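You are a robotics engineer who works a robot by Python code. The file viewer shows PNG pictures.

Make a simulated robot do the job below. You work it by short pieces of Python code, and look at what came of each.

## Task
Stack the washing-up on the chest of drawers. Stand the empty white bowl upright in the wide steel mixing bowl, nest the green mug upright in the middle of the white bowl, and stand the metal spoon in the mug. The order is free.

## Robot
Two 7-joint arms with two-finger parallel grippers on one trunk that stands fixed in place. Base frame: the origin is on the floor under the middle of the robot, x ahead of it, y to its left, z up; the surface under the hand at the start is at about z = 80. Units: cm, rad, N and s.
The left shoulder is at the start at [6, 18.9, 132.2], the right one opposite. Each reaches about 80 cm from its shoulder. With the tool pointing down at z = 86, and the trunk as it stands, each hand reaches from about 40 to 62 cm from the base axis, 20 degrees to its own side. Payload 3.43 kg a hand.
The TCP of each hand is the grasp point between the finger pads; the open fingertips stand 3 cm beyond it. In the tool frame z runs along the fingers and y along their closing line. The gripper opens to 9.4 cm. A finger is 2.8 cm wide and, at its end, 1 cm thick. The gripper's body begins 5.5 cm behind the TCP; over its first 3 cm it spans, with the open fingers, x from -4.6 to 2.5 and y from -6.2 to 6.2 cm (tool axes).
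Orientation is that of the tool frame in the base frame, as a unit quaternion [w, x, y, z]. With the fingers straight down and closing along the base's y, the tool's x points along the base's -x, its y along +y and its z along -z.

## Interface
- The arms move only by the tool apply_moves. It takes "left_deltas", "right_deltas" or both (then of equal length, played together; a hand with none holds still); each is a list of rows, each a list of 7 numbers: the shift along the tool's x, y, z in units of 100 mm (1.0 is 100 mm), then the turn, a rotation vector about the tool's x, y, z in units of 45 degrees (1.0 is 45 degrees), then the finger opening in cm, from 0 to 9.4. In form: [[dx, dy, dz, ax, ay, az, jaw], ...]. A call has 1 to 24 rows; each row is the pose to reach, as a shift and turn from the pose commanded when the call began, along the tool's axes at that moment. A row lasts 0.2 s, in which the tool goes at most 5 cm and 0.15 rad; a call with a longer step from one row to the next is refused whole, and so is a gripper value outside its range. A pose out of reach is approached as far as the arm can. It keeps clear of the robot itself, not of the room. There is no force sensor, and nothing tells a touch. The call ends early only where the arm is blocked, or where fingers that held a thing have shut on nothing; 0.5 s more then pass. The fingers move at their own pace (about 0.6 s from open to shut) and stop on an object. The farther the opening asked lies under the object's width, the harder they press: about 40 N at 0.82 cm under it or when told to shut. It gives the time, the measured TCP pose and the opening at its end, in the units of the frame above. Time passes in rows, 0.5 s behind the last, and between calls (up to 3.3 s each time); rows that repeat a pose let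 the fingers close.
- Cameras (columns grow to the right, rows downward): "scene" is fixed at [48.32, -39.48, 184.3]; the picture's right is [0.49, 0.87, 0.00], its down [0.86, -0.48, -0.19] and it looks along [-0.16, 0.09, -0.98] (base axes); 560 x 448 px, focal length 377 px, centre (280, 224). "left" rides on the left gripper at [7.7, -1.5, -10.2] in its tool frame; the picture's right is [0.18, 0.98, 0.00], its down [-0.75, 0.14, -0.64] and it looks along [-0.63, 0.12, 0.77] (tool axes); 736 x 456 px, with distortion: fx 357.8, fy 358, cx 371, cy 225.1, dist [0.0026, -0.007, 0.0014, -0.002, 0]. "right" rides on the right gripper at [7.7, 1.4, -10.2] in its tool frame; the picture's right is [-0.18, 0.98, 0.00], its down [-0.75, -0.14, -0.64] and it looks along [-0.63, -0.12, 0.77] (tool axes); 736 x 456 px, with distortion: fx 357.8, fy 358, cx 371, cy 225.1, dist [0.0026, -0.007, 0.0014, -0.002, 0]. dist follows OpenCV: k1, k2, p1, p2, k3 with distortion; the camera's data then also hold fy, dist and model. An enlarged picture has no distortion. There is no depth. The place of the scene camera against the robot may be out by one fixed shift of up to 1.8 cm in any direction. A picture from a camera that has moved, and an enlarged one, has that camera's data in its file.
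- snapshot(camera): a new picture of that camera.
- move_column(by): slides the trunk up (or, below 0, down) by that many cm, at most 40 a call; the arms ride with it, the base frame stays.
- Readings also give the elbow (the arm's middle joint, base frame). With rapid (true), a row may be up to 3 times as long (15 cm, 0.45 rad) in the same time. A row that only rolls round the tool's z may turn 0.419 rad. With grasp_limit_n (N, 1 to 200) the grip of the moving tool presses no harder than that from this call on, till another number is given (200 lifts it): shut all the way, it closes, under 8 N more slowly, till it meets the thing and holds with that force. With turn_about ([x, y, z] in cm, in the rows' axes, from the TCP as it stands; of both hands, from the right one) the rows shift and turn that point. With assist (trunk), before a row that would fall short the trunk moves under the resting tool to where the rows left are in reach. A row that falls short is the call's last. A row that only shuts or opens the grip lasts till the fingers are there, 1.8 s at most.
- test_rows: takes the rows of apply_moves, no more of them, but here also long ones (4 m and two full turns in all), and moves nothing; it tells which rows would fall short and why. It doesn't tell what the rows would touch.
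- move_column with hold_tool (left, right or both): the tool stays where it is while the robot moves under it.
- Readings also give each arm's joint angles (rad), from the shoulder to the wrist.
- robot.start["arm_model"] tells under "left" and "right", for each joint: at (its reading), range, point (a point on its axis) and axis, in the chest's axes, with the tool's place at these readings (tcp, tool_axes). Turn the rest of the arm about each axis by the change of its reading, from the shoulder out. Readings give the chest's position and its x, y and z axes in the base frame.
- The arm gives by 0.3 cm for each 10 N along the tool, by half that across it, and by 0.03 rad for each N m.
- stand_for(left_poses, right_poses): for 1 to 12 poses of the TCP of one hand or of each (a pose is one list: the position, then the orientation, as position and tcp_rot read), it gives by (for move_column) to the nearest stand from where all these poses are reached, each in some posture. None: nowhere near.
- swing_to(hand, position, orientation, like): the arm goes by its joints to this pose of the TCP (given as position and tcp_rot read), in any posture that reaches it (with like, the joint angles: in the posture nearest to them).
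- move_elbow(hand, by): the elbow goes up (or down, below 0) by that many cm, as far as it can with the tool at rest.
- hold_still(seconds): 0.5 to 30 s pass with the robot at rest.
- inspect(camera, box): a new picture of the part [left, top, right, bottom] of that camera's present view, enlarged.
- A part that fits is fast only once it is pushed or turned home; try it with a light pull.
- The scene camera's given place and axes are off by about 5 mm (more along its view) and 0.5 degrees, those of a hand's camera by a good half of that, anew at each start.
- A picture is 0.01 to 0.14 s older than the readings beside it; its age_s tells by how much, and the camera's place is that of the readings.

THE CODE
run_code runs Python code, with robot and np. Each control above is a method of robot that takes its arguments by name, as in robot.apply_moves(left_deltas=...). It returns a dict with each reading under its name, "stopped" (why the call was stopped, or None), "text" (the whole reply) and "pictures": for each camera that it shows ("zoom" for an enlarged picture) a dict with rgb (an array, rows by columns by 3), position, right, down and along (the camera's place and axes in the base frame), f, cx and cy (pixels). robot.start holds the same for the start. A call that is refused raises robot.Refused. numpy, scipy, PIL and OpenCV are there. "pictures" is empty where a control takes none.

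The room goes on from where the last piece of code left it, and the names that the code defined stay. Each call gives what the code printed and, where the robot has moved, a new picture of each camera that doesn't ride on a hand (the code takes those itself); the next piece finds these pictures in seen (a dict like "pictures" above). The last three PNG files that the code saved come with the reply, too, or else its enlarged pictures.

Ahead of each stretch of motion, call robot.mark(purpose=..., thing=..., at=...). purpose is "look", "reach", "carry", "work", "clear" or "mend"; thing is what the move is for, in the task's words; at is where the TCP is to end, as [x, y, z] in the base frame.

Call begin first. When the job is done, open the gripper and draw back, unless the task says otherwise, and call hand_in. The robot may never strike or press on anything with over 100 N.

Request:
begin()

```text
The code runs in /workdir/runs/start0.
time: 0.0
left_position: [34.78, -4.29, 116.84]
left_tcp_rot: [-0.001, 0.0, 1.0, 0.0]
left_finger_gap: 9.42
left_joint angles: [-0.675, 0.438, 0.166, 1.936, 0.002, 0.602, 0.675]
left_elbow: [20.44, 7.15, 157.96]
right_position: [34.52, -35.77, 118.0]
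right_tcp_rot: [-0.001, 0.0, 1.0, 0.001]
right_finger_gap: 9.4
right_joint angles: [0.534, 0.19, 0.401, 1.946, 0.0, 0.602, -0.534]
right_elbow: [18.76, -26.15, 159.27]
trunk travel left (down, up): [-89.4, 9.6]
chest position: [0.24, -0.17, 132.17]
chest axes: [[1.0, 0.0004, -0.0011], [-0.0004, 1.0, 0.0011], [0.0011, -0.0011, 1.0]]
at 0 s; pictures: scene
```

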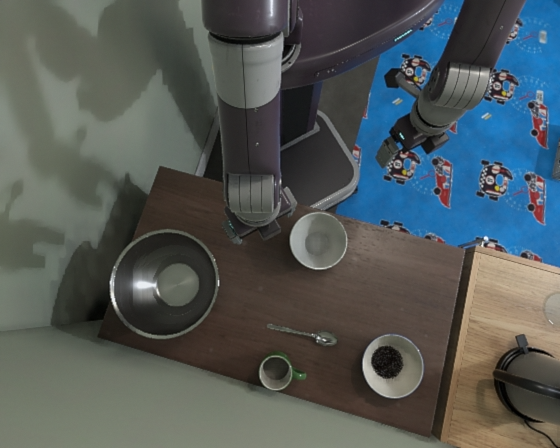

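```python
from PIL import Image
import json
print(robot.start.keys())
print(robot.start['arm_model'])
sc=robot.start['pictures']['scene']
print({k:v for k,v in sc.items() if k!='rgb'})
z=robot.inspect(camera='scene',box=[90,150,470,448])
Image.fromarray(z['pictures']['zoom']['rgb']).save('z.png')
print({k:v for k,v in z['pictures']['zoom'].items() if k!='rgb'},z['pictures']['zoom']['rgb'].shape)
l=robot.snapshot(camera='left');r=robot.snapshot(camera='right')
Image.fromarray(l['pictures']['left']['rgb']).save('l.png')
Image.fromarray(r['pictures']['right']['rgb']).save('r.png')
print({k:v for k,v in l['pictures']['left'].items() if k!='rgb'})
print({k:v for k,v in r['pictures']['right'].items() if k!='rgb'})
```

```text
dict_keys(['stopped', 'text', 'time', 'left_position', 'left_tcp_rot', 'left_finger_gap', 'left_joint angles', 'left_elbow', 'right_position', 'right_tcp_rot', 'right_finger_gap', 'right_joint angles', 'right_elbow', 'trunk travel left (down, up)', 'chest position', 'chest axes', 'pictures', 'arm_model'])
{'left': {'at': [-0.67597, 0.4372, 0.16563, 1.93592, 0.00157, 0.60231, 0.67492], 'range': [[-2.25147, 2.25147], [-0.31416, 2.70526], [-0.45379, 1.65806], [0.03491, 2.56563], [-2.86234, 2.86234], [-2.00713, 0.95993], [-3.00197, 3.00197]], 'point': [[5.86, 19.02, -9.97], [5.85, 19.03, 0.03], [11.08, 14.85, 14.42], [20.32, 7.44, 25.55], [26.38, 2.58, 20.4], [34.53, -3.97, 5.26], [34.54, -3.98, -1.74]], 'axis': [[-0.0011, 0.0011, 1.0], [0.6256, 0.7801, -0.0002], [0.6256, 0.7801, -0.0002], [0.6256, 0.7801, -0.0002], [-0.4432, 0.3556, 0.8229], [0.6247, 0.7809, -0.001], [-0.0009, 0.0021, 1.0]], 'slides': [False, False, False, False, False, False, False], 'tcp': [34.55, -4.01, -15.24], 'tool_axes': [[-1.0, -0.0001, -0.0009], [-0.0001, 1.0, -0.0021], [0.0009, -0.0021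, -1.0]]}, 'right': {'at': [0.53355, 0.19094, 0.40177, 1.94639, -0.00017, 0.60266, -0.5339], 'range': [[-2.25147, 2.25147], [-0.31416, 2.70526], [-0.45379, 1.65806], [0.03491, 2.56563], [-2.86234, 2.86234], [-2.00713, 0.95993], [-3.00197, 3.00197]], 'point': [[5.86, -18.74, -9.93], [5.85, -18.73, 0.07], [8.43, -20.25, 15.66], [18.53, -26.21, 26.91], [25.21, -30.16, 21.76], [34.21, -35.48, 6.62], [34.21, -35.49, -0.38]], 'axis': [[0.0011, -0.0011, -1.0], [0.5086, 0.861, -0.0004], [0.5086, 0.861, -0.0004], [0.5086, 0.861, -0.0004], [0.4889, -0.2892, -0.823], [0.5085, 0.8611, -0.0005], [0.001, -0.0011, -1.0]], 'slides': [False, False, False, False, False, False, False], 'tcp': [34.23, -35.5, -13.88], 'tool_axes': [[-1.0, -0.0004, -0.001], [-0.0004, 1.0, -0.0011], [0.001, -0.0011, -1.0]]}}
{'position': array([ 48.32, -39.48, 184.3 ]), 'right': array([0.4858, 0.8741, 0.    ]), 'down': array([ 0.8584, -0.4771, -0.1886]), 'along': array([-0.1648,  0.0916, -0.9821]), 'f': 377.3, 'cx': 280.0, 'cy': 224.0, 'age_s': 0.033}
{'position': array([ 48.32, -39.48, 184.3 ]), 'right': array([0.4858, 0.8741, 0.    ]), 'down': array([ 0.8584, -0.4771, -0.1886]), 'along': array([-0.1648,  0.0916, -0.9821]), 'f': 556.0, 'cx': 280.0, 'cy': 117.9, 'age_s': 0.033} (448, 560, 3)
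{'position': array([ 27.25,  -5.58, 127.04]), 'right': array([-1.822e-01,  9.832e-01, -5.000e-04]), 'down': array([0.7556, 0.1404, 0.6398]), 'along': array([ 0.6292,  0.1162, -0.7685]), 'f': 357.8, 'cx': 371.0, 'cy': 225.1, 'fy': 358.0, 'dist': array([ 0.0026, -0.007 ,  0.0014, -0.002 ,  0.    ]), 'model': 'radial', 'age_s': 0.018}
{'position': array([ 26.8 , -34.33, 128.36]), 'right': array([1.846e-01, 9.829e-01, 7.000e-04]), 'down': array([ 0.7544, -0.1422,  0.6409]), 'along': array([ 0.6299, -0.1177, -0.7676]), 'f': 357.8, 'cx': 371.0, 'cy': 225.1, 'fy': 358.0, 'dist': array([ 0.0026, -0.007 ,  0.0014, -0.002 ,  0.    ]), 'model': 'radial', 'age_s': 0.021}
at 0 s; pictures: z.png, l.png, r.png
```

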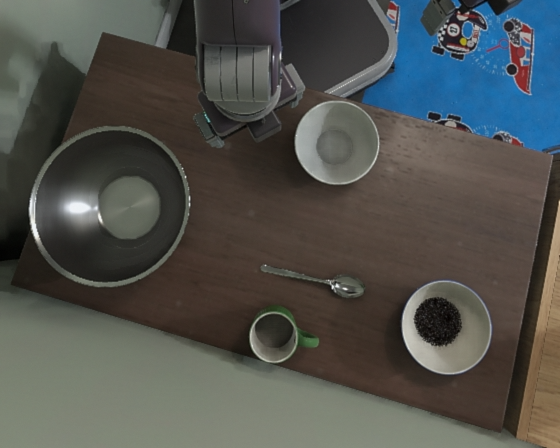

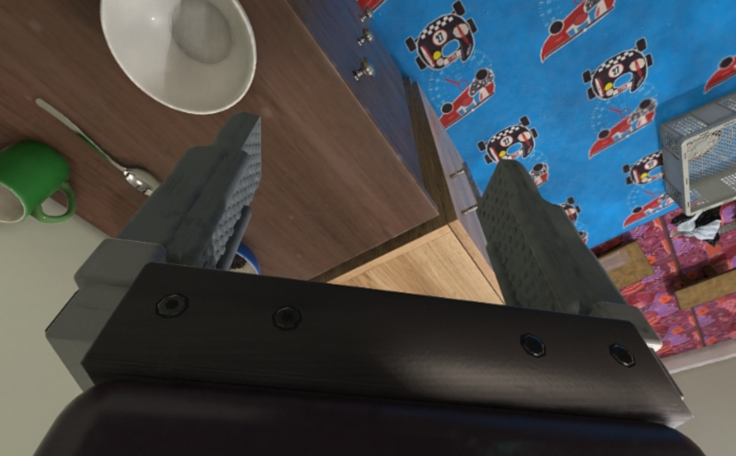

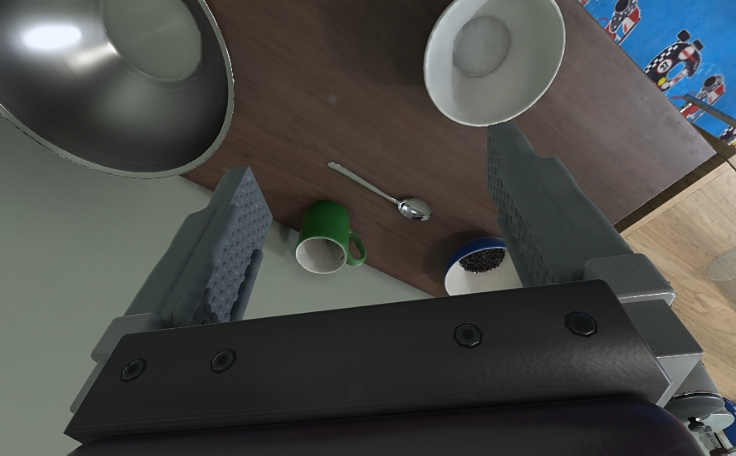

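```python
import cv2, pickle
from scipy.spatial.transform import Rotation as Rot
P={}
P['scene']=robot.snapshot(camera='scene')['pictures']['scene']
P['l0']=l['pictures']['left'];P['r0']=r['pictures']['right']
def zoom(cam,box,name):
    p=robot.inspect(camera=cam,box=box)['pictures']['zoom']; P[name]=p
    Image.fromarray(p['rgb']).save(name+'.png'); return p
def ray(p,u,v):
    fy=p.get('fy',p['f'])
    if 'dist' in p:
        K=np.array([[p['f'],0,p['cx']],[0,fy,p['cy']],[0,0,1]])
        x,y=cv2.undistortPoints(np.array([[[u,v]]],float),K,np.array(p['dist'])).ravel()
    else: x,y=(u-p['cx'])/p['f'],(v-p['cy'])/fy
    d=x*p['right']+y*p['down']+p['along']; return np.array(p['position']),d/np.linalg.norm(d)
def atz(p,u,v,z):
    o,d=ray(p,u,v); return o+d*(z-o[2])/d[2]
def proj(p,X):
    X=np.atleast_2d(X)-p['position']; c=np.stack([X@p['right'],X@p['down'],X@p['along']],1)
    fy=p.get('fy',p['f'])
    K=np.array([[p['f'],0,p['cx']],[0,fy,p['cy']],[0,0,1]])
    uv,_=cv2.projectPoints(c,np.zeros(3),np.zeros(3),K,np.array(p.get('dist',np.zeros(5))))
    return uv.reshape(-1,2)
def tri(*obs):
    A=np.zeros((3,3));b=np.zeros(3);rs=[]
    for p,u,v in obs:
        o,d=ray(p,u,v);M=np.eye(3)-np.outer(d,d);A+=M;b+=M@o;rs.append((o,M))
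    X=np.linalg.solve(A,b);return X,[round(float(np.linalg.norm(M@(X-o))),2) for o,M in rs]
zoom('scene',[275,200,365,280],'s_bowl')
zoom('scene',[245,310,355,400],'s_mug')
zoom('scene',[95,220,235,345],'s_steel')
for k in ['s_bowl','s_mug','s_steel']: print({a:b for a,b in P[k].items() if a!='rgb'},P[k]['rgb'].shape)
```

```text
{'position': array([ 48.32, -39.48, 184.3 ]), 'right': array([0.4858, 0.8741, 0.    ]), 'down': array([ 0.8584, -0.4771, -0.1886]), 'along': array([-0.1648,  0.0916, -0.9821]), 'f': 2112.8, 'cx': 56.0, 'cy': 134.4, 'age_s': 0.033} (448, 560, 3)
{'position': array([ 48.32, -39.48, 184.3 ]), 'right': array([0.4858, 0.8741, 0.    ]), 'down': array([ 0.8584, -0.4771, -0.1886]), 'along': array([-0.1648,  0.0916, -0.9821]), 'f': 1878.0, 'cx': 180.4, 'cy': -428.1, 'age_s': 0.033} (448, 560, 3)
{'position': array([ 48.32, -39.48, 184.3 ]), 'right': array([0.4858, 0.8741, 0.    ]), 'down': array([ 0.8584, -0.4771, -0.1886]), 'along': array([-0.1648,  0.0916, -0.9821]), 'f': 1352.2, 'cx': 692.2, 'cy': 14.3, 'age_s': 0.033} (448, 560, 3)
at 0 s; pictures: s_bowl.png, s_mug.png, s_steel.png
```

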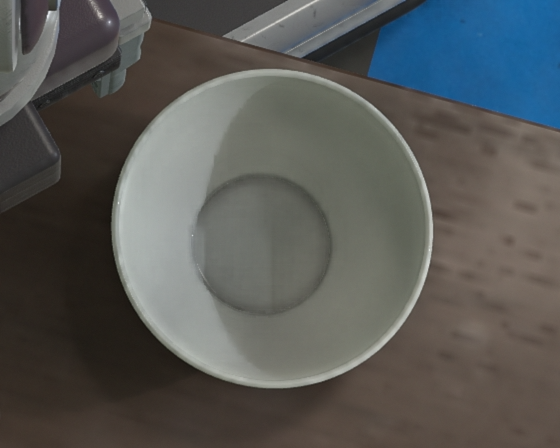

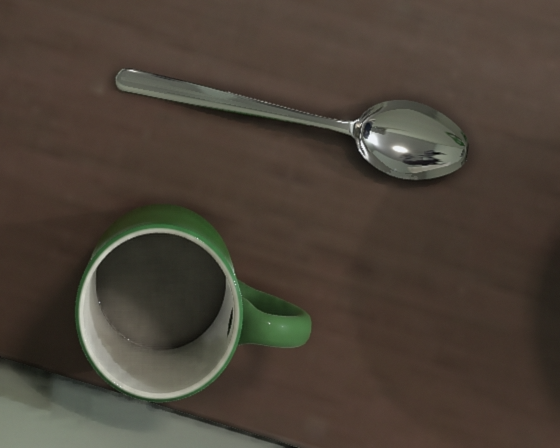

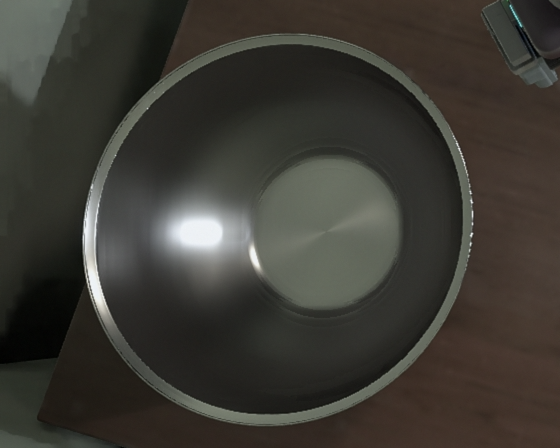

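```python
zoom('right',[400,0,600,140],'r_bowl')
zoom('right',[270,150,460,290],'r_mug')
zoom('right',[0,0,280,200],'r_steel')
for k in ['r_bowl','r_mug','r_steel']: print({a:b for a,b in P[k].items() if a!='rgb'},P[k]['rgb'].shape)
```

```text
{'position': array([ 26.8 , -34.33, 128.36]), 'right': array([1.846e-01, 9.829e-01, 7.000e-04]), 'down': array([ 0.7544, -0.1422,  0.6409]), 'along': array([ 0.6299, -0.1177, -0.7676]), 'f': 1146.4, 'cx': -49.0, 'cy': 727.0, 'age_s': 0.021} (454, 736, 3)
{'position': array([ 26.8 , -34.33, 128.36]), 'right': array([1.846e-01, 9.829e-01, 7.000e-04]), 'down': array([ 0.7544, -0.1422,  0.6409]), 'along': array([ 0.6299, -0.1177, -0.7676]), 'f': 1161.3, 'cx': 386.8, 'cy': 244.0, 'age_s': 0.021} (454, 736, 3)
{'position': array([ 26.8 , -34.33, 128.36]), 'right': array([1.846e-01, 9.829e-01, 7.000e-04]), 'down': array([ 0.7544, -0.1422,  0.6409]), 'along': array([ 0.6299, -0.1177, -0.7676]), 'f': 801.9, 'cx': 850.9, 'cy': 510.5, 'age_s': 0.021} (454, 736, 3)
at 0 s; pictures: r_bowl.png, r_mug.png, r_steel.png
```

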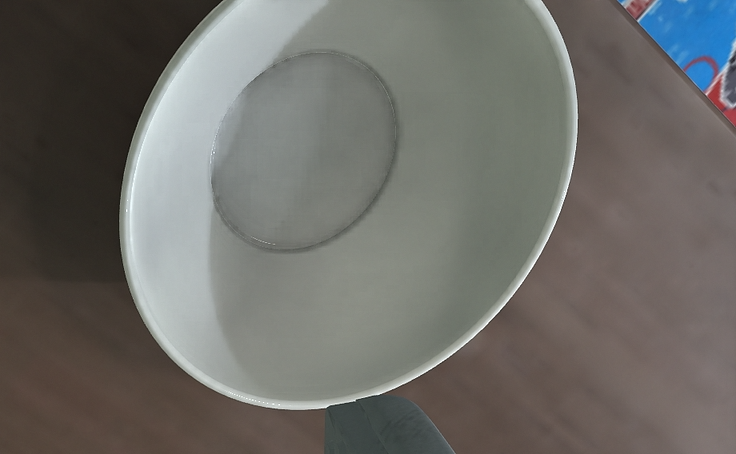

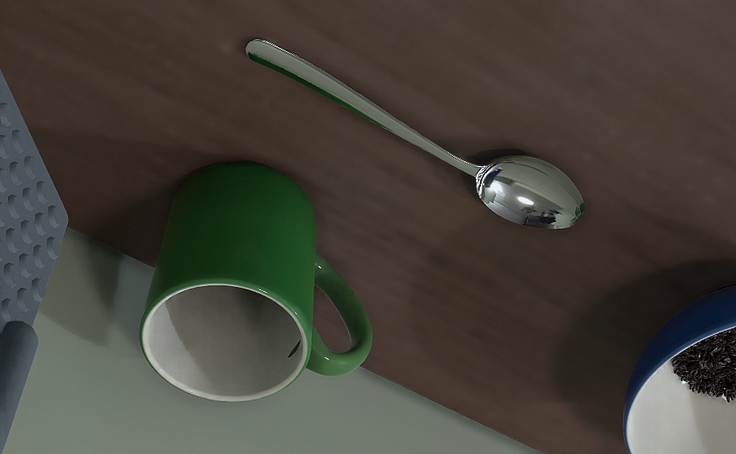

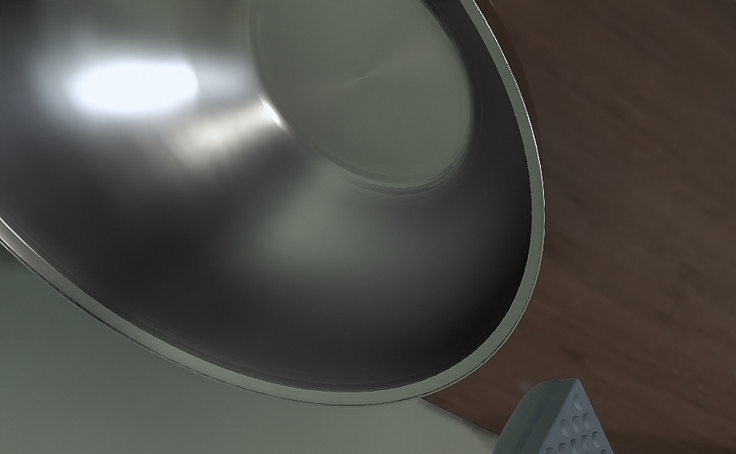

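```python
zoom('left',[80,0,280,130],'l_bowl')
zoom('left',[0,85,200,235],'l_mug')
```

```text
at 0 s; pictures: l_bowl.png, l_mug.png
```

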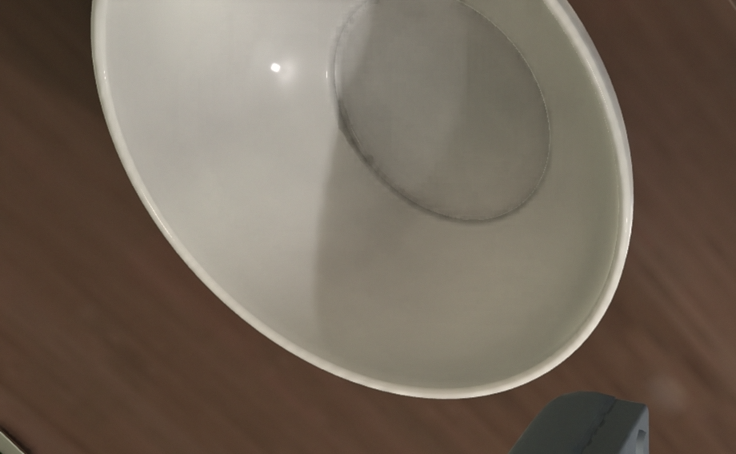

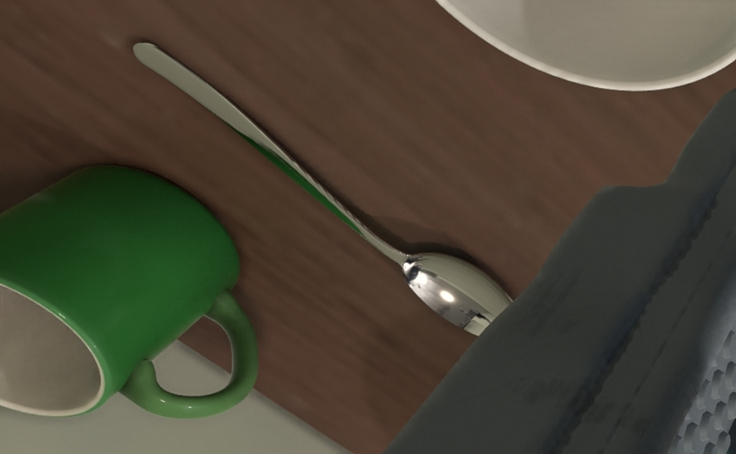

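```python
from scipy.optimize import least_squares
def fitc(obs,x0,fixz=None):
    def res(x):
        out=[]
        for k,pts in obs.items():
            for u,v in pts:
                X=atz(P[k],u,v,x[2] if fixz is None else fixz); out.append(np.hypot(X[0]-x[0],X[1]-x[1])-x[3])
        return np.array(out)
    s=least_squares(res,x0); return s.x.round(2),round(float(np.std(s.fun)),3)
bo={'s_bowl':[(112,228),(272,69),(433,228),(272,388),(160,115),(385,115),(386,340),(158,340)],
'r_bowl':[(120,225),(135,135),(222,1),(543,1),(578,112),(545,245),(470,340),(300,410),(200,383),(145,315)],
'l_bowl':[(91,40),(110,140),(180,262),(280,348),(447,399),(560,365),(633,210),(612,90),(570,5)]}
print('bowl',fitc(bo,[40,-24,87,7.5]))
print('bowl hands',fitc({k:bo[k] for k in ['r_bowl','l_bowl']},[40,-24,87,7.5]))
bb={'s_bowl':[(192,243),(262,174),(332,243),(262,314)],'r_bowl':[(211,175),(322,49),(398,125),(287,252),(240,95),(365,212)],'l_bowl':[(333,70),(470,222),(551,140),(380,177),(515,48)]}
print('bowl bottom',fitc(bb,[40,-24,81,3.5]),fitc({k:bb[k] for k in ['r_bowl','l_bowl']},[40,-24,81,3.5]))
mu={'s_mug':[(79,312),(160,228),(239,312),(158,399)],'r_mug':[(141,333),(215,283),(308,350),(235,401)],'l_mug':[(104,382),(55,415),(0,283),(65,317)]}
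print('mug',fitc(mu,[63,-52,90,4]),fitc({k:mu[k] for k in ['r_mug','l_mug']},[63,-52,90,4]))
st={'s_steel':[(83,240),(290,34),(473,215),(268,426),(140,104),(420,88),(415,361),(133,369)],'r_steel':[(545,215),(490,1),(530,115),(345,405),(500,350),(200,375),(90,315),(1,240)]}
print('steel',fitc(st,[35,-66,92,14]))
sb={'s_steel':[(255,233),(328,156),(402,230),(328,310)],'r_steel':[(254,35),(471,120),(405,186),(300,140),(430,10)]}
print('steel bottom',fitc(sb,[35,-66,81,5]),tri((P['s_steel'],328,231),(P['r_steel'],364,77)))
print('spoon end',tri((P['s_mug'],116,79),(P['r_mug'],247,45),(P['l_mug'],134,46)),tri((P['r_mug'],247,45),(P['l_mug'],134,46)))
print('spoon neck',tri((P['s_mug'],354,128),(P['r_mug'],479,172),(P['l_mug'],406,261)),tri((P['r_mug'],479,172),(P['l_mug'],406,261)))
print('spoon tip',tri((P['s_mug'],468,151),(P['r_mug'],584,212)))
print('mug handle',tri((P['s_mug'],311,328),(P['r_mug'],372,338),(P['l_mug'],250,392)))
print('corner',tri((P['scene'],465,249),(P['r0'],716,154),(P['l0'],439,214)),tri((P['r0'],716,154),(P['l0'],439,214)))
for uv in [(160,166),(98,337),(431,436),(465,249)]: print(atz(P['scene'],*uv,80))
print('blue',atz(P['scene'],393,366,86))
```

```text
bowl (array([ 40.42, -23.29,  86.2 ,   7.63]), 0.244)
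bowl hands (array([ 40.15, -23.17,  86.59,   7.63]), 0.167)
bowl bottom (array([ 40.47, -23.25,  80.31,   3.5 ]), 0.221) (array([ 40.21, -23.12,  80.84,   3.46]), 0.157)
mug (array([ 63.43, -49.1 ,  89.01,   3.87]), 0.254) (array([ 63.12, -48.92,  89.29,   3.88]), 0.301)
steel (array([ 31.86, -62.29,  91.9 ,  13.16]), 0.18)
steel bottom (array([ 31.93, -62.42,  79.24,   5.69]), 0.133) (array([ 31.77030406, -62.47299571,  79.00840514]), [0.13, 0.13])
spoon end (array([ 53.19764299, -46.27833025,  79.5725544 ]), [0.22, 0.26, 0.44]) (array([ 52.6806608 , -45.88387547,  80.31422671]), [0.27, 0.27])
spoon neck (array([ 61.59219353, -36.30641699,  81.00552259]), [0.12, 0.28, 0.32]) (array([ 61.21215378, -36.11566107,  81.45339484]), [0.26, 0.26])
spoon tip (array([ 65.6924129 , -31.38824912,  80.65553149]), [0.29, 0.29])
mug handle (array([ 68.29819529, -43.16121306,  84.8903583 ]), [0.19, 0.34, 0.46])
corner (array([61.914405  , 12.22563763, 79.84486236]), [0.37, 0.44, 0.43]) (array([61.78250198, 12.3243952 , 80.02510643]), [0.39, 0.39])
[ -1.06259116 -51.8528998   80.        ]
[ 34.05462188 -86.97439453  80.        ]
[ 97.39401791 -22.86317418  80.        ]
[61.98183408 11.75586068 80.        ]
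blue [ 76.6746434  -23.25388505  86.        ]
at 0 s; pictures: none, as the robot has not moved
```

```python
n=np.array([0.711,-0.703,0]);m=np.array([-0.703,-0.711,0])
for uv in [(218,117),(194,172)]: X=atz(P['scene'],*uv,0);print('left wall floor',X,X@m)
# corner line of walls
for uv in [(0,334),(50,327),(100,321)]:
    for zz in [60,80,100]:
        X=atz(P['scene'],*uv,zz);print(uv,zz,X.round(1),(X@m).round(1),(X@n).round(1))
zoom('left',[0,130,110,235],'l_mug2')
zoom('right',[285,193,375,280],'r_mug2')
zoom('scene',[365,55,485,175],'s_left')
```

```text
left wall floor [-48.54545098 -22.95442439   0.        ] 50.448047780056825
left wall floor [-27.59633365 -47.55353862   0.        ] 53.210788507927056
(0, 334) 60 [  15.4 -122.9   60. ] 76.6 97.3
(0, 334) 80 [  20.7 -109.5   80. ] 63.3 91.7
(0, 334) 100 [ 26.  -96.1 100. ] 50.1 86.0
(50, 327) 60 [  21.1 -108.2   60. ] 62.1 91.0
(50, 327) 80 [ 25.5 -97.1  80. ] 51.2 86.4
(50, 327) 100 [ 29.8 -86.1 100. ] 40.2 81.7
(100, 321) 60 [ 27.1 -93.5  60. ] 47.4 85.0
(100, 321) 80 [ 30.5 -84.8  80. ] 38.9 81.3
(100, 321) 100 [ 33.9 -76.1 100. ] 30.3 77.6
at 0 s; pictures: l_mug2.png, r_mug2.png, s_left.png
```

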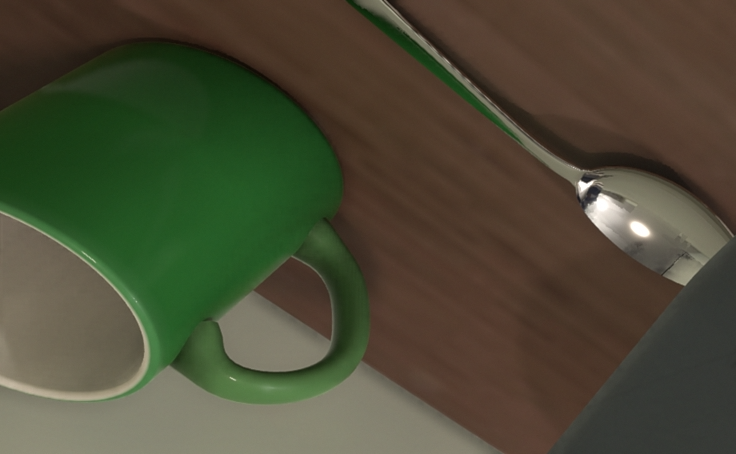

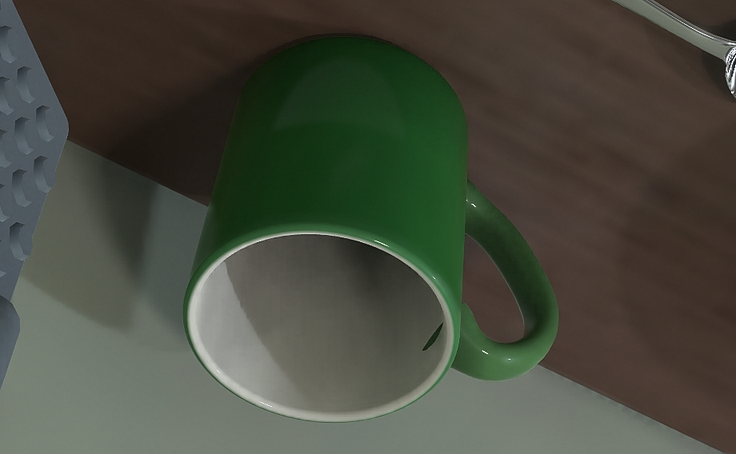

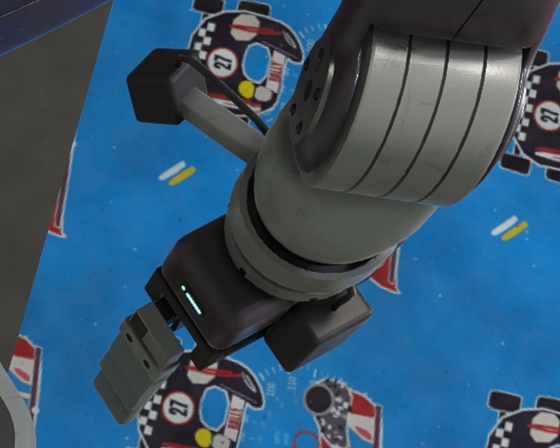

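```python
rim_r=[(184,313),(205,260),(245,236),(305,226),(380,240),(435,280),(460,335),(440,380),(395,411),(335,422),(265,408),(208,368)]
rim_l=[(0,208),(60,236),(110,276),(143,320),(153,355),(135,388),(85,401),(30,395)]
rim_s=[(78,312),(160,227),(241,312),(158,401),(102,250),(218,251),(217,375),(101,375)]
print(fitc({'r_mug2':rim_r,'l_mug2':rim_l},[63,-49,89,4]),fitc({'r_mug2':rim_r,'s_mug':rim_s},[63,-49,89,4]))
for k,pts,hp in [('r_mug2',rim_r,[(468,180),(500,212),(530,248),(552,286),(559,320),(548,353),(520,376),(490,380),(452,367)]),('l_mug2',rim_l,[(328,219),(350,255),(366,290),(370,325),(360,365),(325,394),(270,404),(215,396),(172,364)])]:
    c,e=fitc({k:pts},[63,-49,89.2,4],fixz=89.2);print(k,c,e)
    a=np.radians(50);d=np.array([np.cos(a),np.sin(a),0]);nn=np.array([d[1],-d[0],0]);C=np.array([c[0],c[1],0])
    for uv in hp:
        o,dd=ray(P[k],*uv);X=o+dd*((C-o)@nn)/(dd@nn);print(round((X-C)@d,2),round(X[2],2))
AM=robot.start['arm_model']['right']
CH=np.array(robot.start['chest position']);CA=np.array(robot.start['chest axes']).T
def fk(q,dz=0,allp=False):
    R=np.eye(3);t=np.zeros(3);pts=[]
    for i in range(7):
        a=np.array(AM['axis'][i]);p=np.array(AM['point'][i]);pts.append(R@p+t)
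        Ri=Rot.from_rotvec(a/np.linalg.norm(a)*(q[i]-AM['at'][i])).as_matrix()
        t=t+R@(p-Ri@p);R=R@Ri
    X=CA@(R@np.array(AM['tcp'])+t)+CH+[0,0,dz];Rt=CA@R@np.array(AM['tool_axes']).T
    if allp: return X,Rt,[CA@p+CH+[0,0,dz] for p in pts]
    return X,Rt
lo,hi=np.array(AM['range']).T
def ik(X,R,q0,dz=0):
    q0=np.clip(q0,lo+1e-3,hi-1e-3)
    def f(q):
        x,r=fk(q,dz);return np.r_[x-X,20*Rot.from_matrix(r@R.T).as_rotvec(),0.05*(q-q0)]
    s=least_squares(f,q0,bounds=(lo,hi));return s.x,np.linalg.norm(s.fun[:6])
def ori(yaw,tilt=0,side=0):
    # yaw: azimuth that tool -x points to; tilt>0: fingers lean toward that azimuth; side>0: fingers lean to its left
    R0=np.diag([-1.,1,-1])
    return Rot.from_euler('z',yaw,degrees=True).as_matrix()@Rot.from_euler('x',side,degrees=True).as_matrix()@Rot.from_euler('y',-tilt,degrees=True).as_matrix()@R0
def quat(R):
    q=Rot.from_matrix(R).as_quat();return [float(q[3]),*map(float,q[:3])]
q0=np.array(robot.start['right_joint angles'])
for dz in [0,-10,-15,-20,-25]:
    print('dz',dz)
    for nm,X,R in [('mug pinch 20',[60.9,-51.9,88],ori(-40,20)),('mug pinch 30',[60.9,-51.9,88],ori(-40,30)),('mug dia 5/25',[63,-49,87],ori(5,25)),('mug dia 5/35',[63,-49,87],ori(5,35)),('mug lift',[60,-52,98],ori(-40,25))]:
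        q,e=ik(np.array(X),R,q0,dz);print(' ',nm,q.round(2),round(e,2))
for nm,X,R in [('mug pinch 20',[60.9,-51.9,88],ori(-40,20)),('mug pinch 30',[60.9,-51.9,88],ori(-40,30)),('mug dia 5/25',[63,-49,87],ori(5,25)),('mug dia 5/35',[63,-49,87],ori(5,35))]:
    print(nm,robot.stand_for(right_poses=[list(X)+quat(R)])['text'])
```

```text
(array([ 63.12, -48.9 ,  89.37,   3.95]), 0.25) (array([ 63.48, -48.99,  89.27,   3.98]), 0.066)
r_mug2 [ 63.55 -48.97  89.2    4.02] 0.051
4.35 79.95
5.61 80.89
6.78 82.06
7.64 83.46
7.92 84.92
7.54 86.6
6.57 88.06
5.55 88.7
4.26 88.77
l_mug2 [ 62.85 -49.16  89.2    3.98] 0.034
3.82 80.14
5.09 80.99
6.21 81.93
7.08 83.13
7.74 84.77
7.64 86.47
6.76 87.83
5.57 88.54
4.14 88.28
dz 0
  mug pinch 20 [ 0.52  2.   -0.21  0.34 -0.1   0.61  0.24] 2.34
  mug pinch 30 [ 0.51  2.03 -0.21  0.34 -0.2   0.46  0.34] 0.54
  mug dia 5/25 [ 0.56  2.02 -0.21  0.34  0.43  0.59 -0.94] 3.1
  mug dia 5/35 [ 0.59  2.06 -0.21  0.34 -2.41 -0.53  1.91] 2.03
  mug lift [ 0.53  1.45  0.07  0.75 -0.17  0.44  0.31] 0.0
dz -10
  mug pinch 20 [ 0.52  1.67 -0.11  0.51 -0.09  0.72  0.23] 0.0
  mug pinch 30 [ 0.51  1.41  0.15  0.76 -0.29  0.33  0.44] 0.0
  mug dia 5/25 [ 0.57  1.85 -0.21  0.34  0.35  0.83 -0.85] 0.21
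  mug dia 5/35 [ 0.6   1.56  0.08  0.59  0.78  0.55 -1.29] 0.0
  mug lift [ 0.53  1.17  0.11  0.92 -0.15  0.51  0.28] 0.0
dz -15
  mug pinch 20 [ 0.52  1.45 -0.02  0.67 -0.09  0.7   0.24] 0.0
  mug pinch 30 [ 0.51  1.25  0.18  0.86 -0.28  0.35  0.42] 0.0
  mug dia 5/25 [ 0.57  1.54 -0.05  0.6   0.39  0.75 -0.9 ] 0.0
  mug dia 5/35 [ 0.6   1.35  0.17  0.71  0.78  0.54 -1.3 ] 0.0
  mug lift [ 0.53  1.07  0.1   0.96 -0.13  0.59  0.26] 0.0
dz -20
  mug pinch 20 [ 0.52  1.31  0.    0.75 -0.09  0.74  0.23] 0.0
  mug pinch 30 [ 0.51  1.13  0.18  0.94 -0.24  0.39  0.39] 0.0
  mug dia 5/25 [ 0.57  1.37 -0.01  0.7   0.38  0.76 -0.89] 0.0
  mug dia 5/35 [ 0.6   1.21  0.19  0.81  0.75  0.57 -1.26] 0.0
  mug lift [ 0.53  1.    0.07  0.96 -0.11  0.68  0.24] 0.0
dz -25
  mug pinch 20 [ 0.52  1.21 -0.    0.78 -0.08  0.81  0.22] 0.0
  mug pinch 30 [ 0.51  1.03  0.15  0.99 -0.21  0.46  0.35] 0.0
  mug dia 5/25 [ 0.57  1.26 -0.01  0.75  0.36  0.82 -0.86] 0.0
  mug dia 5/35 [ 0.6   1.1   0.17  0.88  0.69  0.61 -1.19] 0.0
  mug lift [ 0.53  0.95  0.03  0.93 -0.1   0.8   0.22] 0.0
mug pinch 20 by: None
mug pinch 30 by: -20.0
mug dia 5/25 by: None
mug dia 5/35 by: -30.0
at 0 s; pictures: scene
```

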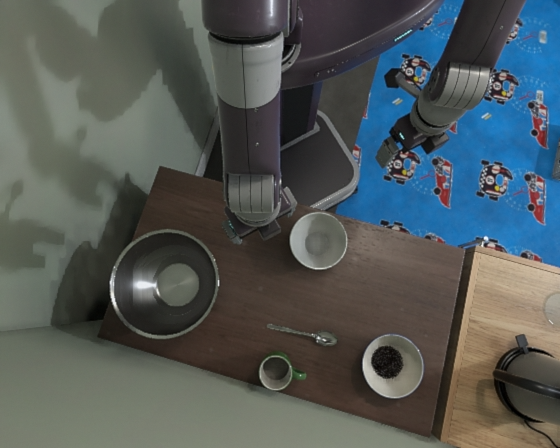

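```python
def edge(k,guide,sign=-1,w=9):
    g=cv2.GaussianBlur(P[k]['rgb'].astype(float).mean(2),(0,0),1.5);gx=np.gradient(g,axis=1)*sign
    gv=np.array(guide,float);out=[]
    for v in range(int(gv[0,1]),int(gv[-1,1]),3):
        u0=int(np.interp(v,gv[:,1],gv[:,0]));out.append((u0-w+np.argmax(gx[v,u0-w:u0+w+1]),v))
    return np.array(out,float)
E={'s_bowl':edge('s_bowl',[(207,285),(225,330),(245,358),(266,377)]),'r_bowl':edge('r_bowl',[(212,215),(212,250),(225,330),(258,390)]),'l_bowl':edge('l_bowl',[(336,138),(320,200),(314,270),(320,352)])}
Cs={k:fitc({k:bo[k]},[40,-23,86.4,7.6],fixz=86.4)[0] for k in E};print(Cs)
fits={k:np.polyfit(E[k][:,1],E[k][:,0],3) for k in E}
for v in np.linspace(215,390,14):
    u=np.polyval(fits['r_bowl'],v);zs=np.arange(79,88,0.02)
    X=np.array([atz(P['r_bowl'],u,v,z) for z in zs])-[*Cs['r_bowl'][:2],0]
    uv=proj(P['l_bowl'],X+[*Cs['l_bowl'][:2],0]);er=np.abs(uv[:,0]-np.polyval(fits['l_bowl'],uv[:,1]));i=er.argmin()
    print(round(np.hypot(*X[i,:2]),2),round(zs[i],2),uv[i].round())
# gripper geometry in the tool frame
def pose(rd,h='right'):
    q=rd[h+'_tcp_rot'];return np.array(rd[h+'_position']),Rot.from_quat([*q[1:],q[0]]).as_matrix()
X0,R0=pose(robot.start)
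def tool_at(p,u,v,ax,val,X0=X0,R0=R0):
    o,d=ray(p,u,v);o=R0.T@(o-X0);d=R0.T@d;return (o+d*(val-o[ax])/d[ax]).round(2)
for uv in [(124,335),(603,280)]: print('bar front',tool_at(P['r0'],*uv,2,-5.5),tool_at(P['r0'],*uv,0,2.5))
for uv in [(65,433),(668,390)]: print('bar back',tool_at(P['r0'],*uv,0,2.5))
for uv in [(248,166),(273,218),(192,322)]: print('finger L',tool_at(P['r0'],*uv,1,-4.7))
for uv in [(489,126),(488,180),(525,285)]: print('finger R',tool_at(P['r0'],*uv,1,4.7))
def rowto(X,R,X0,R0,jaw):
    return [*map(float,R0.T@(np.array(X)-X0)/10),*map(float,Rot.from_matrix(R0.T@R).as_rotvec()/(np.pi/4)),float(jaw)]
for nm,X,R in [('mug pinch 20',[60.9,-51.9,89],ori(-40,20)),('mug pinch 25',[60.9,-51.9,89],ori(-40,25)),('mug dia 5/25',[63,-49,88],ori(5,25))]:
    print(nm,robot.test_rows(right_deltas=[rowto(X,R,X0,R0,5)])['text'])
```

```text
{'s_bowl': array([ 40.63, -23.62,  87.93,   7.51]), 'r_bowl': array([ 40.44, -23.12, 184.64,   7.65]), 'l_bowl': array([ 39.89, -23.3 ,  86.3 ,   7.71])}
3.77 80.8 [339. 138.]
4.1 80.98 [334. 152.]
4.43 81.18 [330. 166.]
4.76 81.42 [326. 181.]
5.08 81.68 [323. 196.]
5.39 81.98 [320. 212.]
5.68 82.3 [318. 227.]
5.96 82.68 [316. 243.]
6.23 83.1 [315. 260.]
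6.48 83.56 [315. 276.]
6.71 84.06 [315. 293.]
6.92 84.62 [316. 311.]
7.12 85.22 [317. 328.]
7.29 85.88 [318. 346.]
bar front [ 1.49 -5.66 -5.5 ] [ 2.5  -4.52 -6.28]
bar front [ 1.46  5.08 -5.5 ] [ 2.5   4.48 -6.3 ]
bar back [ 2.5  -4.52 -8.08]
bar back [ 2.5   4.41 -8.17]
finger L [ 1.43 -4.7   2.06]
finger L [-1.31 -4.7   2.11]
finger L [ 0.67 -4.7  -4.7 ]
finger R [1.35 4.7  2.15]
finger R [-1.02  4.7   2.1 ]
finger R [-1.9   4.7  -2.75]
mug pinch 20 right hand would fall short: row 1 (row 1: the arm is stretched; short by 2.9 cm and 0.052 rad; the last pose is in reach with the trunk moved by -10.0 cm; with assist the robot looks for a place from which the rows are in reach)
mug pinch 25 right hand would fall short: row 1 (row 1: the arm is stretched; short by 1.4 cm and 0.017 rad; the last pose is in reach with the trunk moved by -5.0 cm; with assist the robot looks for a place from which the rows are in reach)
mug dia 5/25 right hand would fall short: row 1 (row 1: the arm is stretched; short by 4.0 cm and 0.035 rad; the last pose is in reach with the trunk moved by -10.0 cm; with assist the robot looks for a place from which the rows are in reach)
at 0 s; pictures: scene
```

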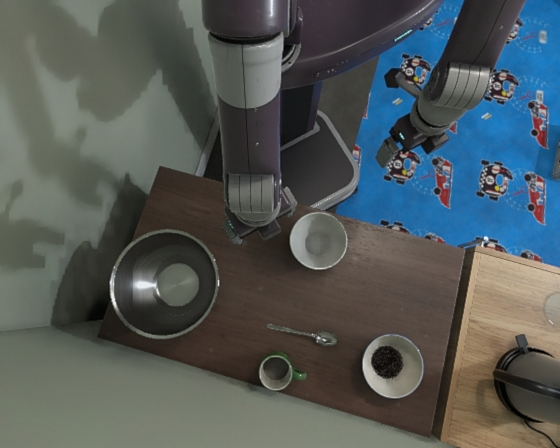

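```python
XL,RL=pose(robot.start,'left')
for uv in [(148,264),(632,322)]: print('bar front',tool_at(P['l0'],*uv,0,2.5,XL,RL))
for uv in [(261,116),(261,172)]: print('finger L',tool_at(P['l0'],*uv,1,-4.7,XL,RL))
for uv in [(499,161),(477,210)]: print('finger R',tool_at(P['l0'],*uv,1,4.7,XL,RL))
print(RL.T@(P['l0']['position']-XL),R0.T@(P['r0']['position']-X0))
q=q0
for nm,X,R in [('bowl pre',[39,-32,92],ori(-10,0,16)),('bowl',[39.1,-30.6,86.5],ori(-10,0,16)),('lift',[38,-33,101],ori(-10,0,16)),('over',[26.5,-67,101],ori(-50,0,16)),('place',[26.5,-67,87],ori(-50,0,16)),('mug',[60.9,-51.9,89],ori(-40,22)),('mugup',[59,-52,102],ori(-40,22)),('mug in',[29,-64,90],ori(-60,22))]:
    q,e=ik(np.array(X),R,q,-18);print(nm,q.round(2),round(e,2))
zoom('scene',[215,170,305,250],'s_right')
zoom('right',[60,100,736,456],'r_grip')
```

```text
bar front [ 2.5  -4.22 -5.92]
bar front [ 2.5   5.01 -5.91]
finger L [ 0.73 -4.7   4.19]
finger L [-1.95 -4.7   4.06]
finger R [1.75 4.7  1.73]
finger R [-0.57  4.7   1.65]
[  7.55038492  -1.29       -10.18491962] [  7.74070164   1.46070164 -10.3416386 ]
bowl pre [ 0.53  0.46  0.51  1.73  0.47  0.6  -0.77] 0.0
bowl [ 0.49  0.57  0.59  1.66  0.59  0.49 -0.87] 0.0
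lift [ 0.57  0.27  0.42  1.78  0.36  0.82 -0.65] 0.0
over [ 1.26  0.96 -0.21  1.43  0.3   0.96 -0.55] 2.92
place [ 1.27  1.32 -0.21  1.19  0.31  0.96 -0.59] 0.39
mug [ 0.52  1.43 -0.27  0.97 -0.11  0.63  0.26] 0.0
mugup [ 0.54  1.16 -0.33  1.15 -0.08  0.78  0.21] 0.0
mug in [ 1.11  0.9   0.    1.75  0.21  0.11 -0.27] 0.0
at 0 s; pictures: s_right.png, r_grip.png
```

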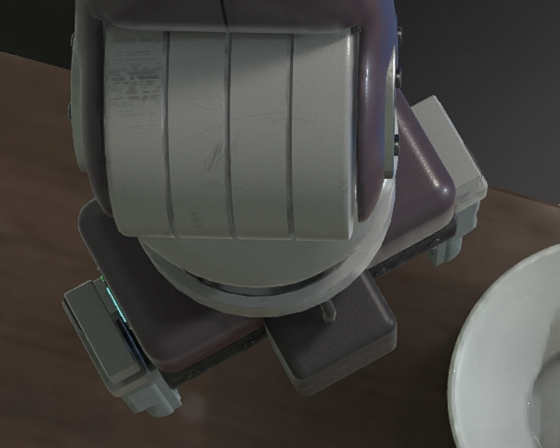

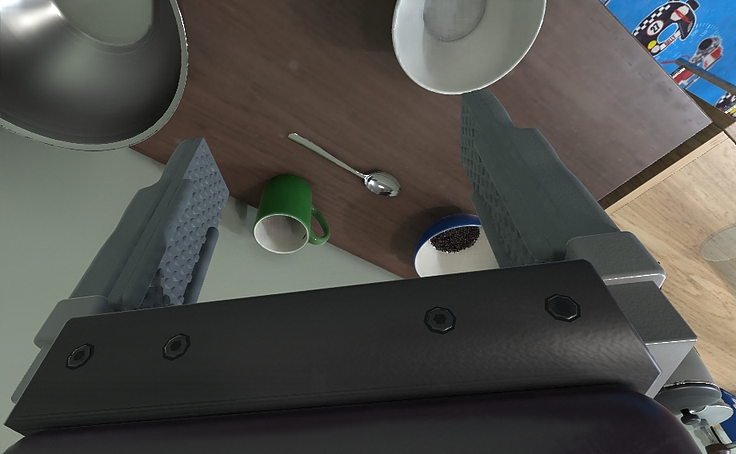

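```python
from scipy.interpolate import PchipInterpolator
S={'rd':robot.start,'jaw':9.4}
def cur(): return pose(S['rd'])
def plan(wps,v=3.6,w=0.12,minrows=2,ease=0.25):
    # wps: list of (X,R,jaw); smooth path through them with soft start and end
    X0,R0=cur();pts=[np.r_[X0,0,0,0,S['jaw']]]
    for X,R,j in wps: pts.append(np.r_[X,Rot.from_matrix(R0.T@R).as_rotvec(),j])
    pts=np.array(pts,float)
    dl=lambda A:np.maximum(np.maximum(np.linalg.norm(np.diff(A[:,:3],axis=0),axis=1)/v,np.linalg.norm(np.diff(A[:,3:6],axis=0),axis=1)/w),1e-6)
    s=np.r_[0,np.cumsum(dl(pts))];f=PchipInterpolator(s,pts)
    ss=np.linspace(0,s[-1],400);L=np.r_[0,np.cumsum(dl(f(ss)))]
    N=max(minrows,int(np.ceil(L[-1]+2)))
    wt=np.array([min(1,(i+1)/3,(N-i)/3) for i in range(N)]);tt=np.cumsum(wt)/wt.sum()*L[-1]
    return [(a[:3],R0@Rot.from_rotvec(a[3:6]).as_matrix(),float(np.clip(a[6],0,9.4))) for a in f(np.interp(tt,L,ss))]
def rows_of(pl):
    X0,R0=cur();return [rowto(X,R,X0,R0,j) for X,R,j in pl]
def run(pl,**kw):
    for i in range(0,len(pl),24):
        rd=robot.apply_moves(right_deltas=rows_of(pl[i:i+24]),**kw);S['rd']=rd;S['jaw']=pl[i:i+24][-1][2]
        print('t',rd['time'],'pos',rd['right_position'],'gap',rd['right_finger_gap'],'q',rd['right_joint angles'],'chest',rd['chest position'],'stopped',rd['stopped'])
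        if rd['stopped']: print(rd['text']);break
    print('err',(cur()[0]-pl[-1][0]).round(2),np.degrees(Rot.from_matrix(cur()[1]@pl[-1][1].T).as_rotvec()).round(2))
    return rd
def snap(cam,name):
    p=robot.snapshot(camera=cam)['pictures'][cam];P[name]=p;Image.fromarray(p['rgb']).save(name+'.png');return p
def u(az): return np.array([np.cos(np.radians(az)),np.sin(np.radians(az)),0])
Z=np.array([0,0,1.])
BW=np.array([40.4,-23.2,86.3]);ST=np.array([31.9,-62.3,91.9])
y1,y2=-20,-80
Rg=ori(y1,0,16);G=BW+7.5*u(y1-90)
Rp=ori(y2,0,16);Gp=np.r_[ST[:2],86.5]+6.7*u(y2-90)
print(robot.test_rows(right_deltas=rows_of([(G-7*Rg[:,2],Rg,4),(G,Rg,4),(G+15*Z,Rg,0),(Gp+15*Z,Rp,0),(Gp,Rp,0)]))['text'])
pl=plan([(G-7*Rg[:,2],Rg,4)]);print(len(pl))
```

```text
every row is in reach
10
at 0 s; pictures: scene
```

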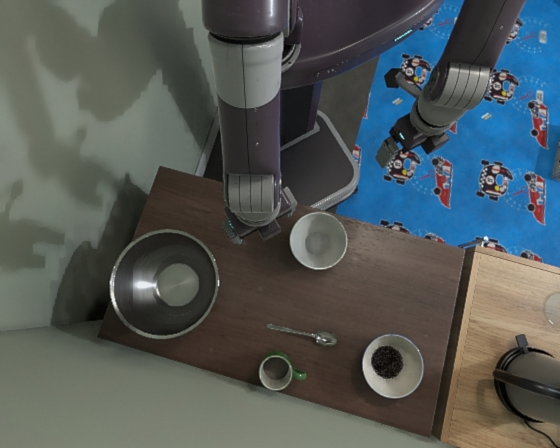

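```python
robot.mark(purpose='reach',thing='empty white bowl',at=G.round(1).tolist())
rd=run(plan([(G-7*Rg[:,2],Rg,3.5)]))
RD={'r0':robot.start,'r1':rd}
snap('right','r1')
```

```text
t 3.4 pos [36.95, -31.95, 93.37] gap 3.4 q [0.56, 0.757, 0.873, 1.358, 0.929, 0.342, -1.119] chest [0.28, -0.19, 132.17] stopped None
err [-0.22  0.11  0.34] [-0.02 -0.11  0.09]
at 3 s; pictures: scene, r1.png
```

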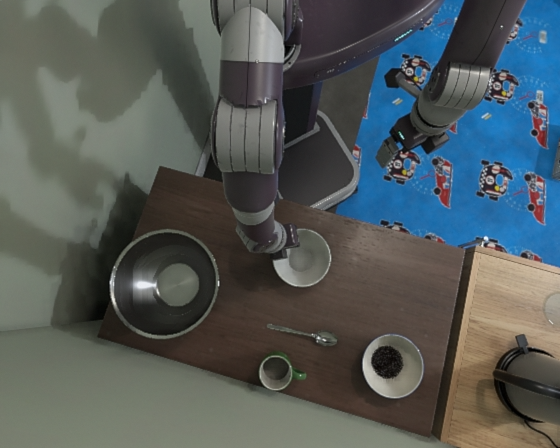

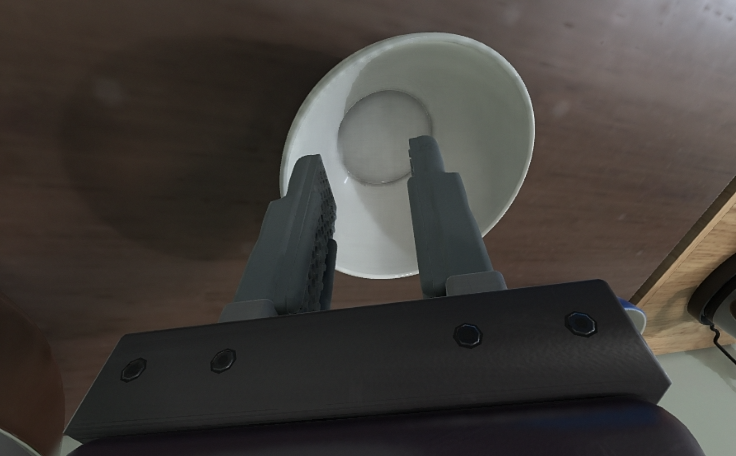

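```python
rim1=[(279,188),(288,137),(310,92),(350,56),(395,36),(430,32),(480,43),(517,74),(535,125),(526,175),(503,215),(485,236),(410,275),(380,279),(345,273)]
print(fitc({'r1':rim1},[42,-29,86.3,7.6],fixz=86.3),fitc({'r1':rim1},[42,-29,86.3,7.6],fixz=86.0))
bot1=[(338,140),(352,106),(390,90),(422,103),(432,128),(383,184),(352,171)]
print(fitc({'r1':bot1},[42,-29,80.4,3.5],fixz=80.4))
zoom('scene',[257,218,347,298],'s_bowl2')
snap('right','r1b')
a=snap('scene','s1')['rgb'].astype(float);b=P['scene']['rgb'].astype(float)
Image.fromarray(np.clip(np.abs(a-b)*3,0,255).astype(np.uint8)).save('diff.png')
Image.fromarray(P['s_bowl2']['rgb']).save('s_bowl2.png');Image.fromarray(P['r1b']['rgb']).save('r1b.png')
```

```text
(array([ 42.16, -29.59,  86.3 ,   7.89]), 0.056) (array([ 42.39, -29.57,  86.3 ,   8.03]), 0.057)
(array([ 42.13, -29.45,  80.4 ,   3.53]), 0.08)
at 3 s; pictures: diff.png, s_bowl2.png, r1b.png
```

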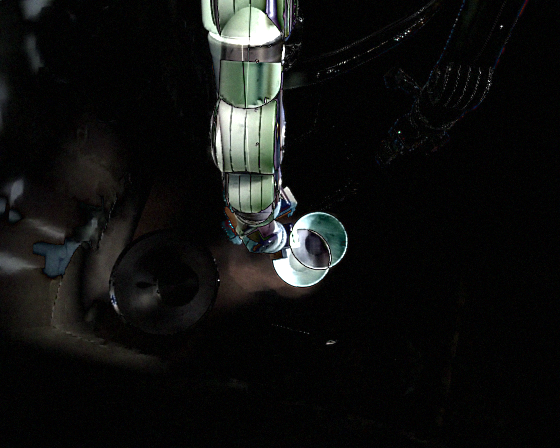

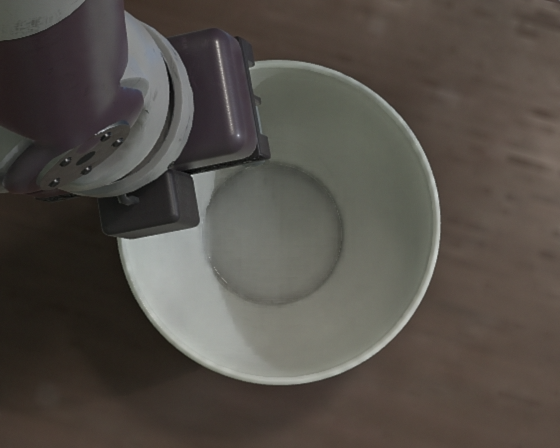

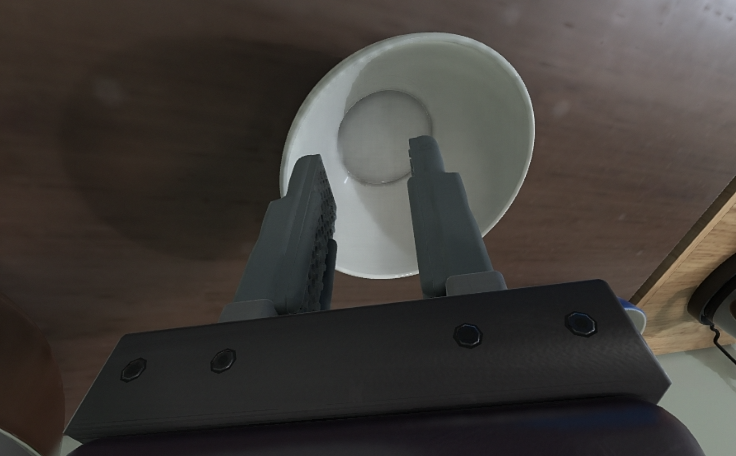

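```python
X1,R1=cur()
for zt in [1.5,2.0,2.5,3.0]:
    a=tool_at(P['r0'],248,166,2,zt);b=tool_at(P['r0'],489,126,2,zt);c=tool_at(P['r1'],320,154,2,zt,X1,R1);d=tool_at(P['r1'],409,139,2,zt,X1,R1)
    print(zt,a,b,c,d,round(b[1]-a[1],2),round(d[1]-c[1],2))
srim=[(441,222),(280,385),(280,60),(119,243),(394,108),(394,337),(165,337)]
print(fitc({'r1':rim1,'s_bowl2':srim},[42,-29,86.3,7.6]))
for z in [86.6,86.9,87.2]: print(z,fitc({'r1':rim1},[42,-29,86.3,7.6],fixz=z),fitc({'s_bowl2':srim},[42,-29,86.3,7.6],fixz=z))
print(P['r1']['position'],P['r1b']['position'],R1.T@(P['r1']['position']-X1))
snap('left','l1');zoom('left',[0,0,230,140],'l_bowl2')
```

```text
1.5 [ 1.71 -4.42  1.5 ] [1.68 4.53 1.5 ] [ 1.94 -1.51  1.5 ] [1.93 1.73 1.5 ] 8.95 3.24
2.0 [ 1.46 -4.67  2.  ] [1.43 4.66 2.  ] [ 1.69 -1.64  2.  ] [1.68 1.74 2.  ] 9.33 3.38
2.5 [ 1.2  -4.92  2.5 ] [1.17 4.79 2.5 ] [ 1.43 -1.77  2.5 ] [1.43 1.75 2.5 ] 9.71 3.52
3.0 [ 0.95 -5.17  3.  ] [0.91 4.92 3.  ] [ 1.18 -1.89  3.  ] [1.17 1.76 3.  ] 10.09 3.65
(array([ 42.08, -29.63,  86.48,   7.74]), 0.161)
86.6 (array([ 41.93, -29.6 ,  87.05,   7.75]), 0.055) (array([ 42.35, -29.69,  86.31,   7.52]), 0.026)
86.9 (array([ 41.71, -29.62,  86.3 ,   7.61]), 0.054) (array([ 42.37, -29.72, -14.22,   7.49]), 0.026)
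87.2 (array([ 41.48, -29.64, 186.87,   7.47]), 0.053) (array([ 42.38, -29.75,  86.3 ,   7.47]), 0.026)
[ 29.12 -30.55 103.44] [ 29.12 -30.55 103.44] [  7.81961804   1.48465565 -10.06594116]
at 3 s; pictures: l1.png, l_bowl2.png
```

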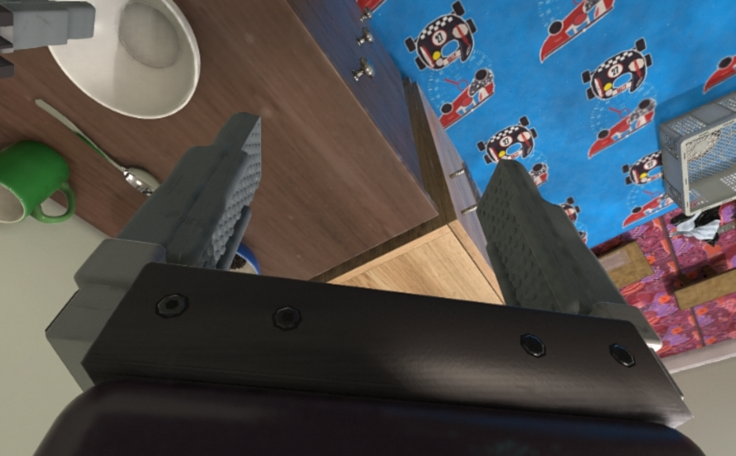

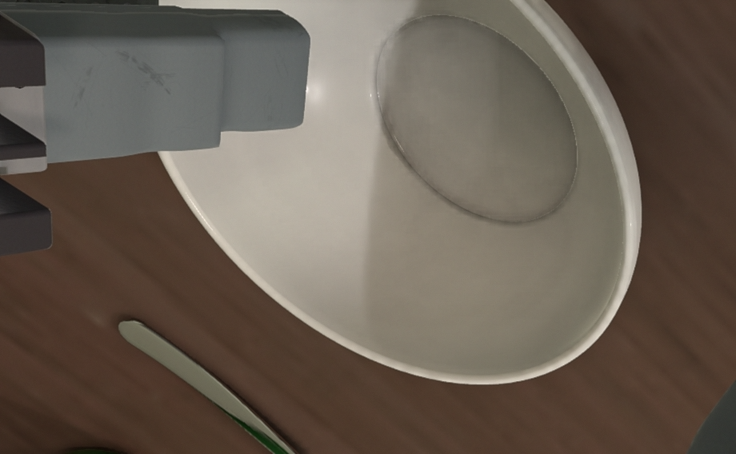

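```python
CAMT=np.array([7.7,1.4,-10.2])
def camR(p): return np.array([p['right'],p['down'],p['along']]).T
RC=Rot.from_matrix([pose(RD[k])[1].T@camR(P[k]) for k in RD]).mean().as_matrix()
def cpose(p):
    R=Rot.from_matrix(camR(p)@RC.T).as_matrix();return p['position']-R@CAMT,R
print(cpose(P['r0'])[0],cpose(P['r1'])[0],G-7*Rg[:,2])
for uv in [(309,37),(303,123),(220,145),(46,170),(51,240)]: print(tool_at(P['l_bowl2'],*uv,1,2.6,*cpose(P['r1'])))
def cur(): return cpose(robot.snapshot(camera='right')['pictures']['right'])
BW=np.array([41.85,-29.6,86.8])
y1=-30;Rg=ori(y1,0,16);G=BW+7.5*u(y1-90)-0.15*Z
robot.mark(purpose='reach',thing='empty white bowl',at=G.round(1).tolist())
pl=plan([(G-4.2*Rg[:,2],Rg,3.4),(G,Rg,3.4)],v=2.2)
S['jaw']=3.5
pl=[(a,b,3.5) for a,b,c in pl]
for a,b,c in pl: print((Rg.T@(a-G)).round(2))
rd=run(pl);RD['r2']=rd;snap('right','r2');zoom('left',[0,0,230,140],'l_bowl3')
```

```text
[ 34.48507328 -35.70851537 118.14582632] [ 36.87290096 -31.79611748  93.26013173] [ 37.17493423 -32.06079538  93.02883187]
[1.08 2.6  3.18]
[-1.41  2.6   3.22]
[-1.86  2.6   0.69]
[-2.1   2.6  -3.76]
[-3.99  2.6  -3.72]
[ 2.83  4.23 -5.59]
[ 2.05  3.06 -5.66]
[ 0.9   1.31 -5.4 ]
[-0.01 -0.01 -4.17]
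[-0.18 -0.25 -2.08]
[-0.1  -0.14 -0.68]
[0. 0. 0.]
t 5.2 pos [38.19, -36.23, 86.57] gap 3.4 q [0.649, 1.07, 0.763, 1.124, 0.908, 0.356, -1.005] chest [0.28, -0.21, 132.17] stopped None
err [ 0.05 -0.17 -0.01] [ 0.27  0.17 -0.06]
at 5 s; pictures: scene, r2.png, l_bowl3.png
```

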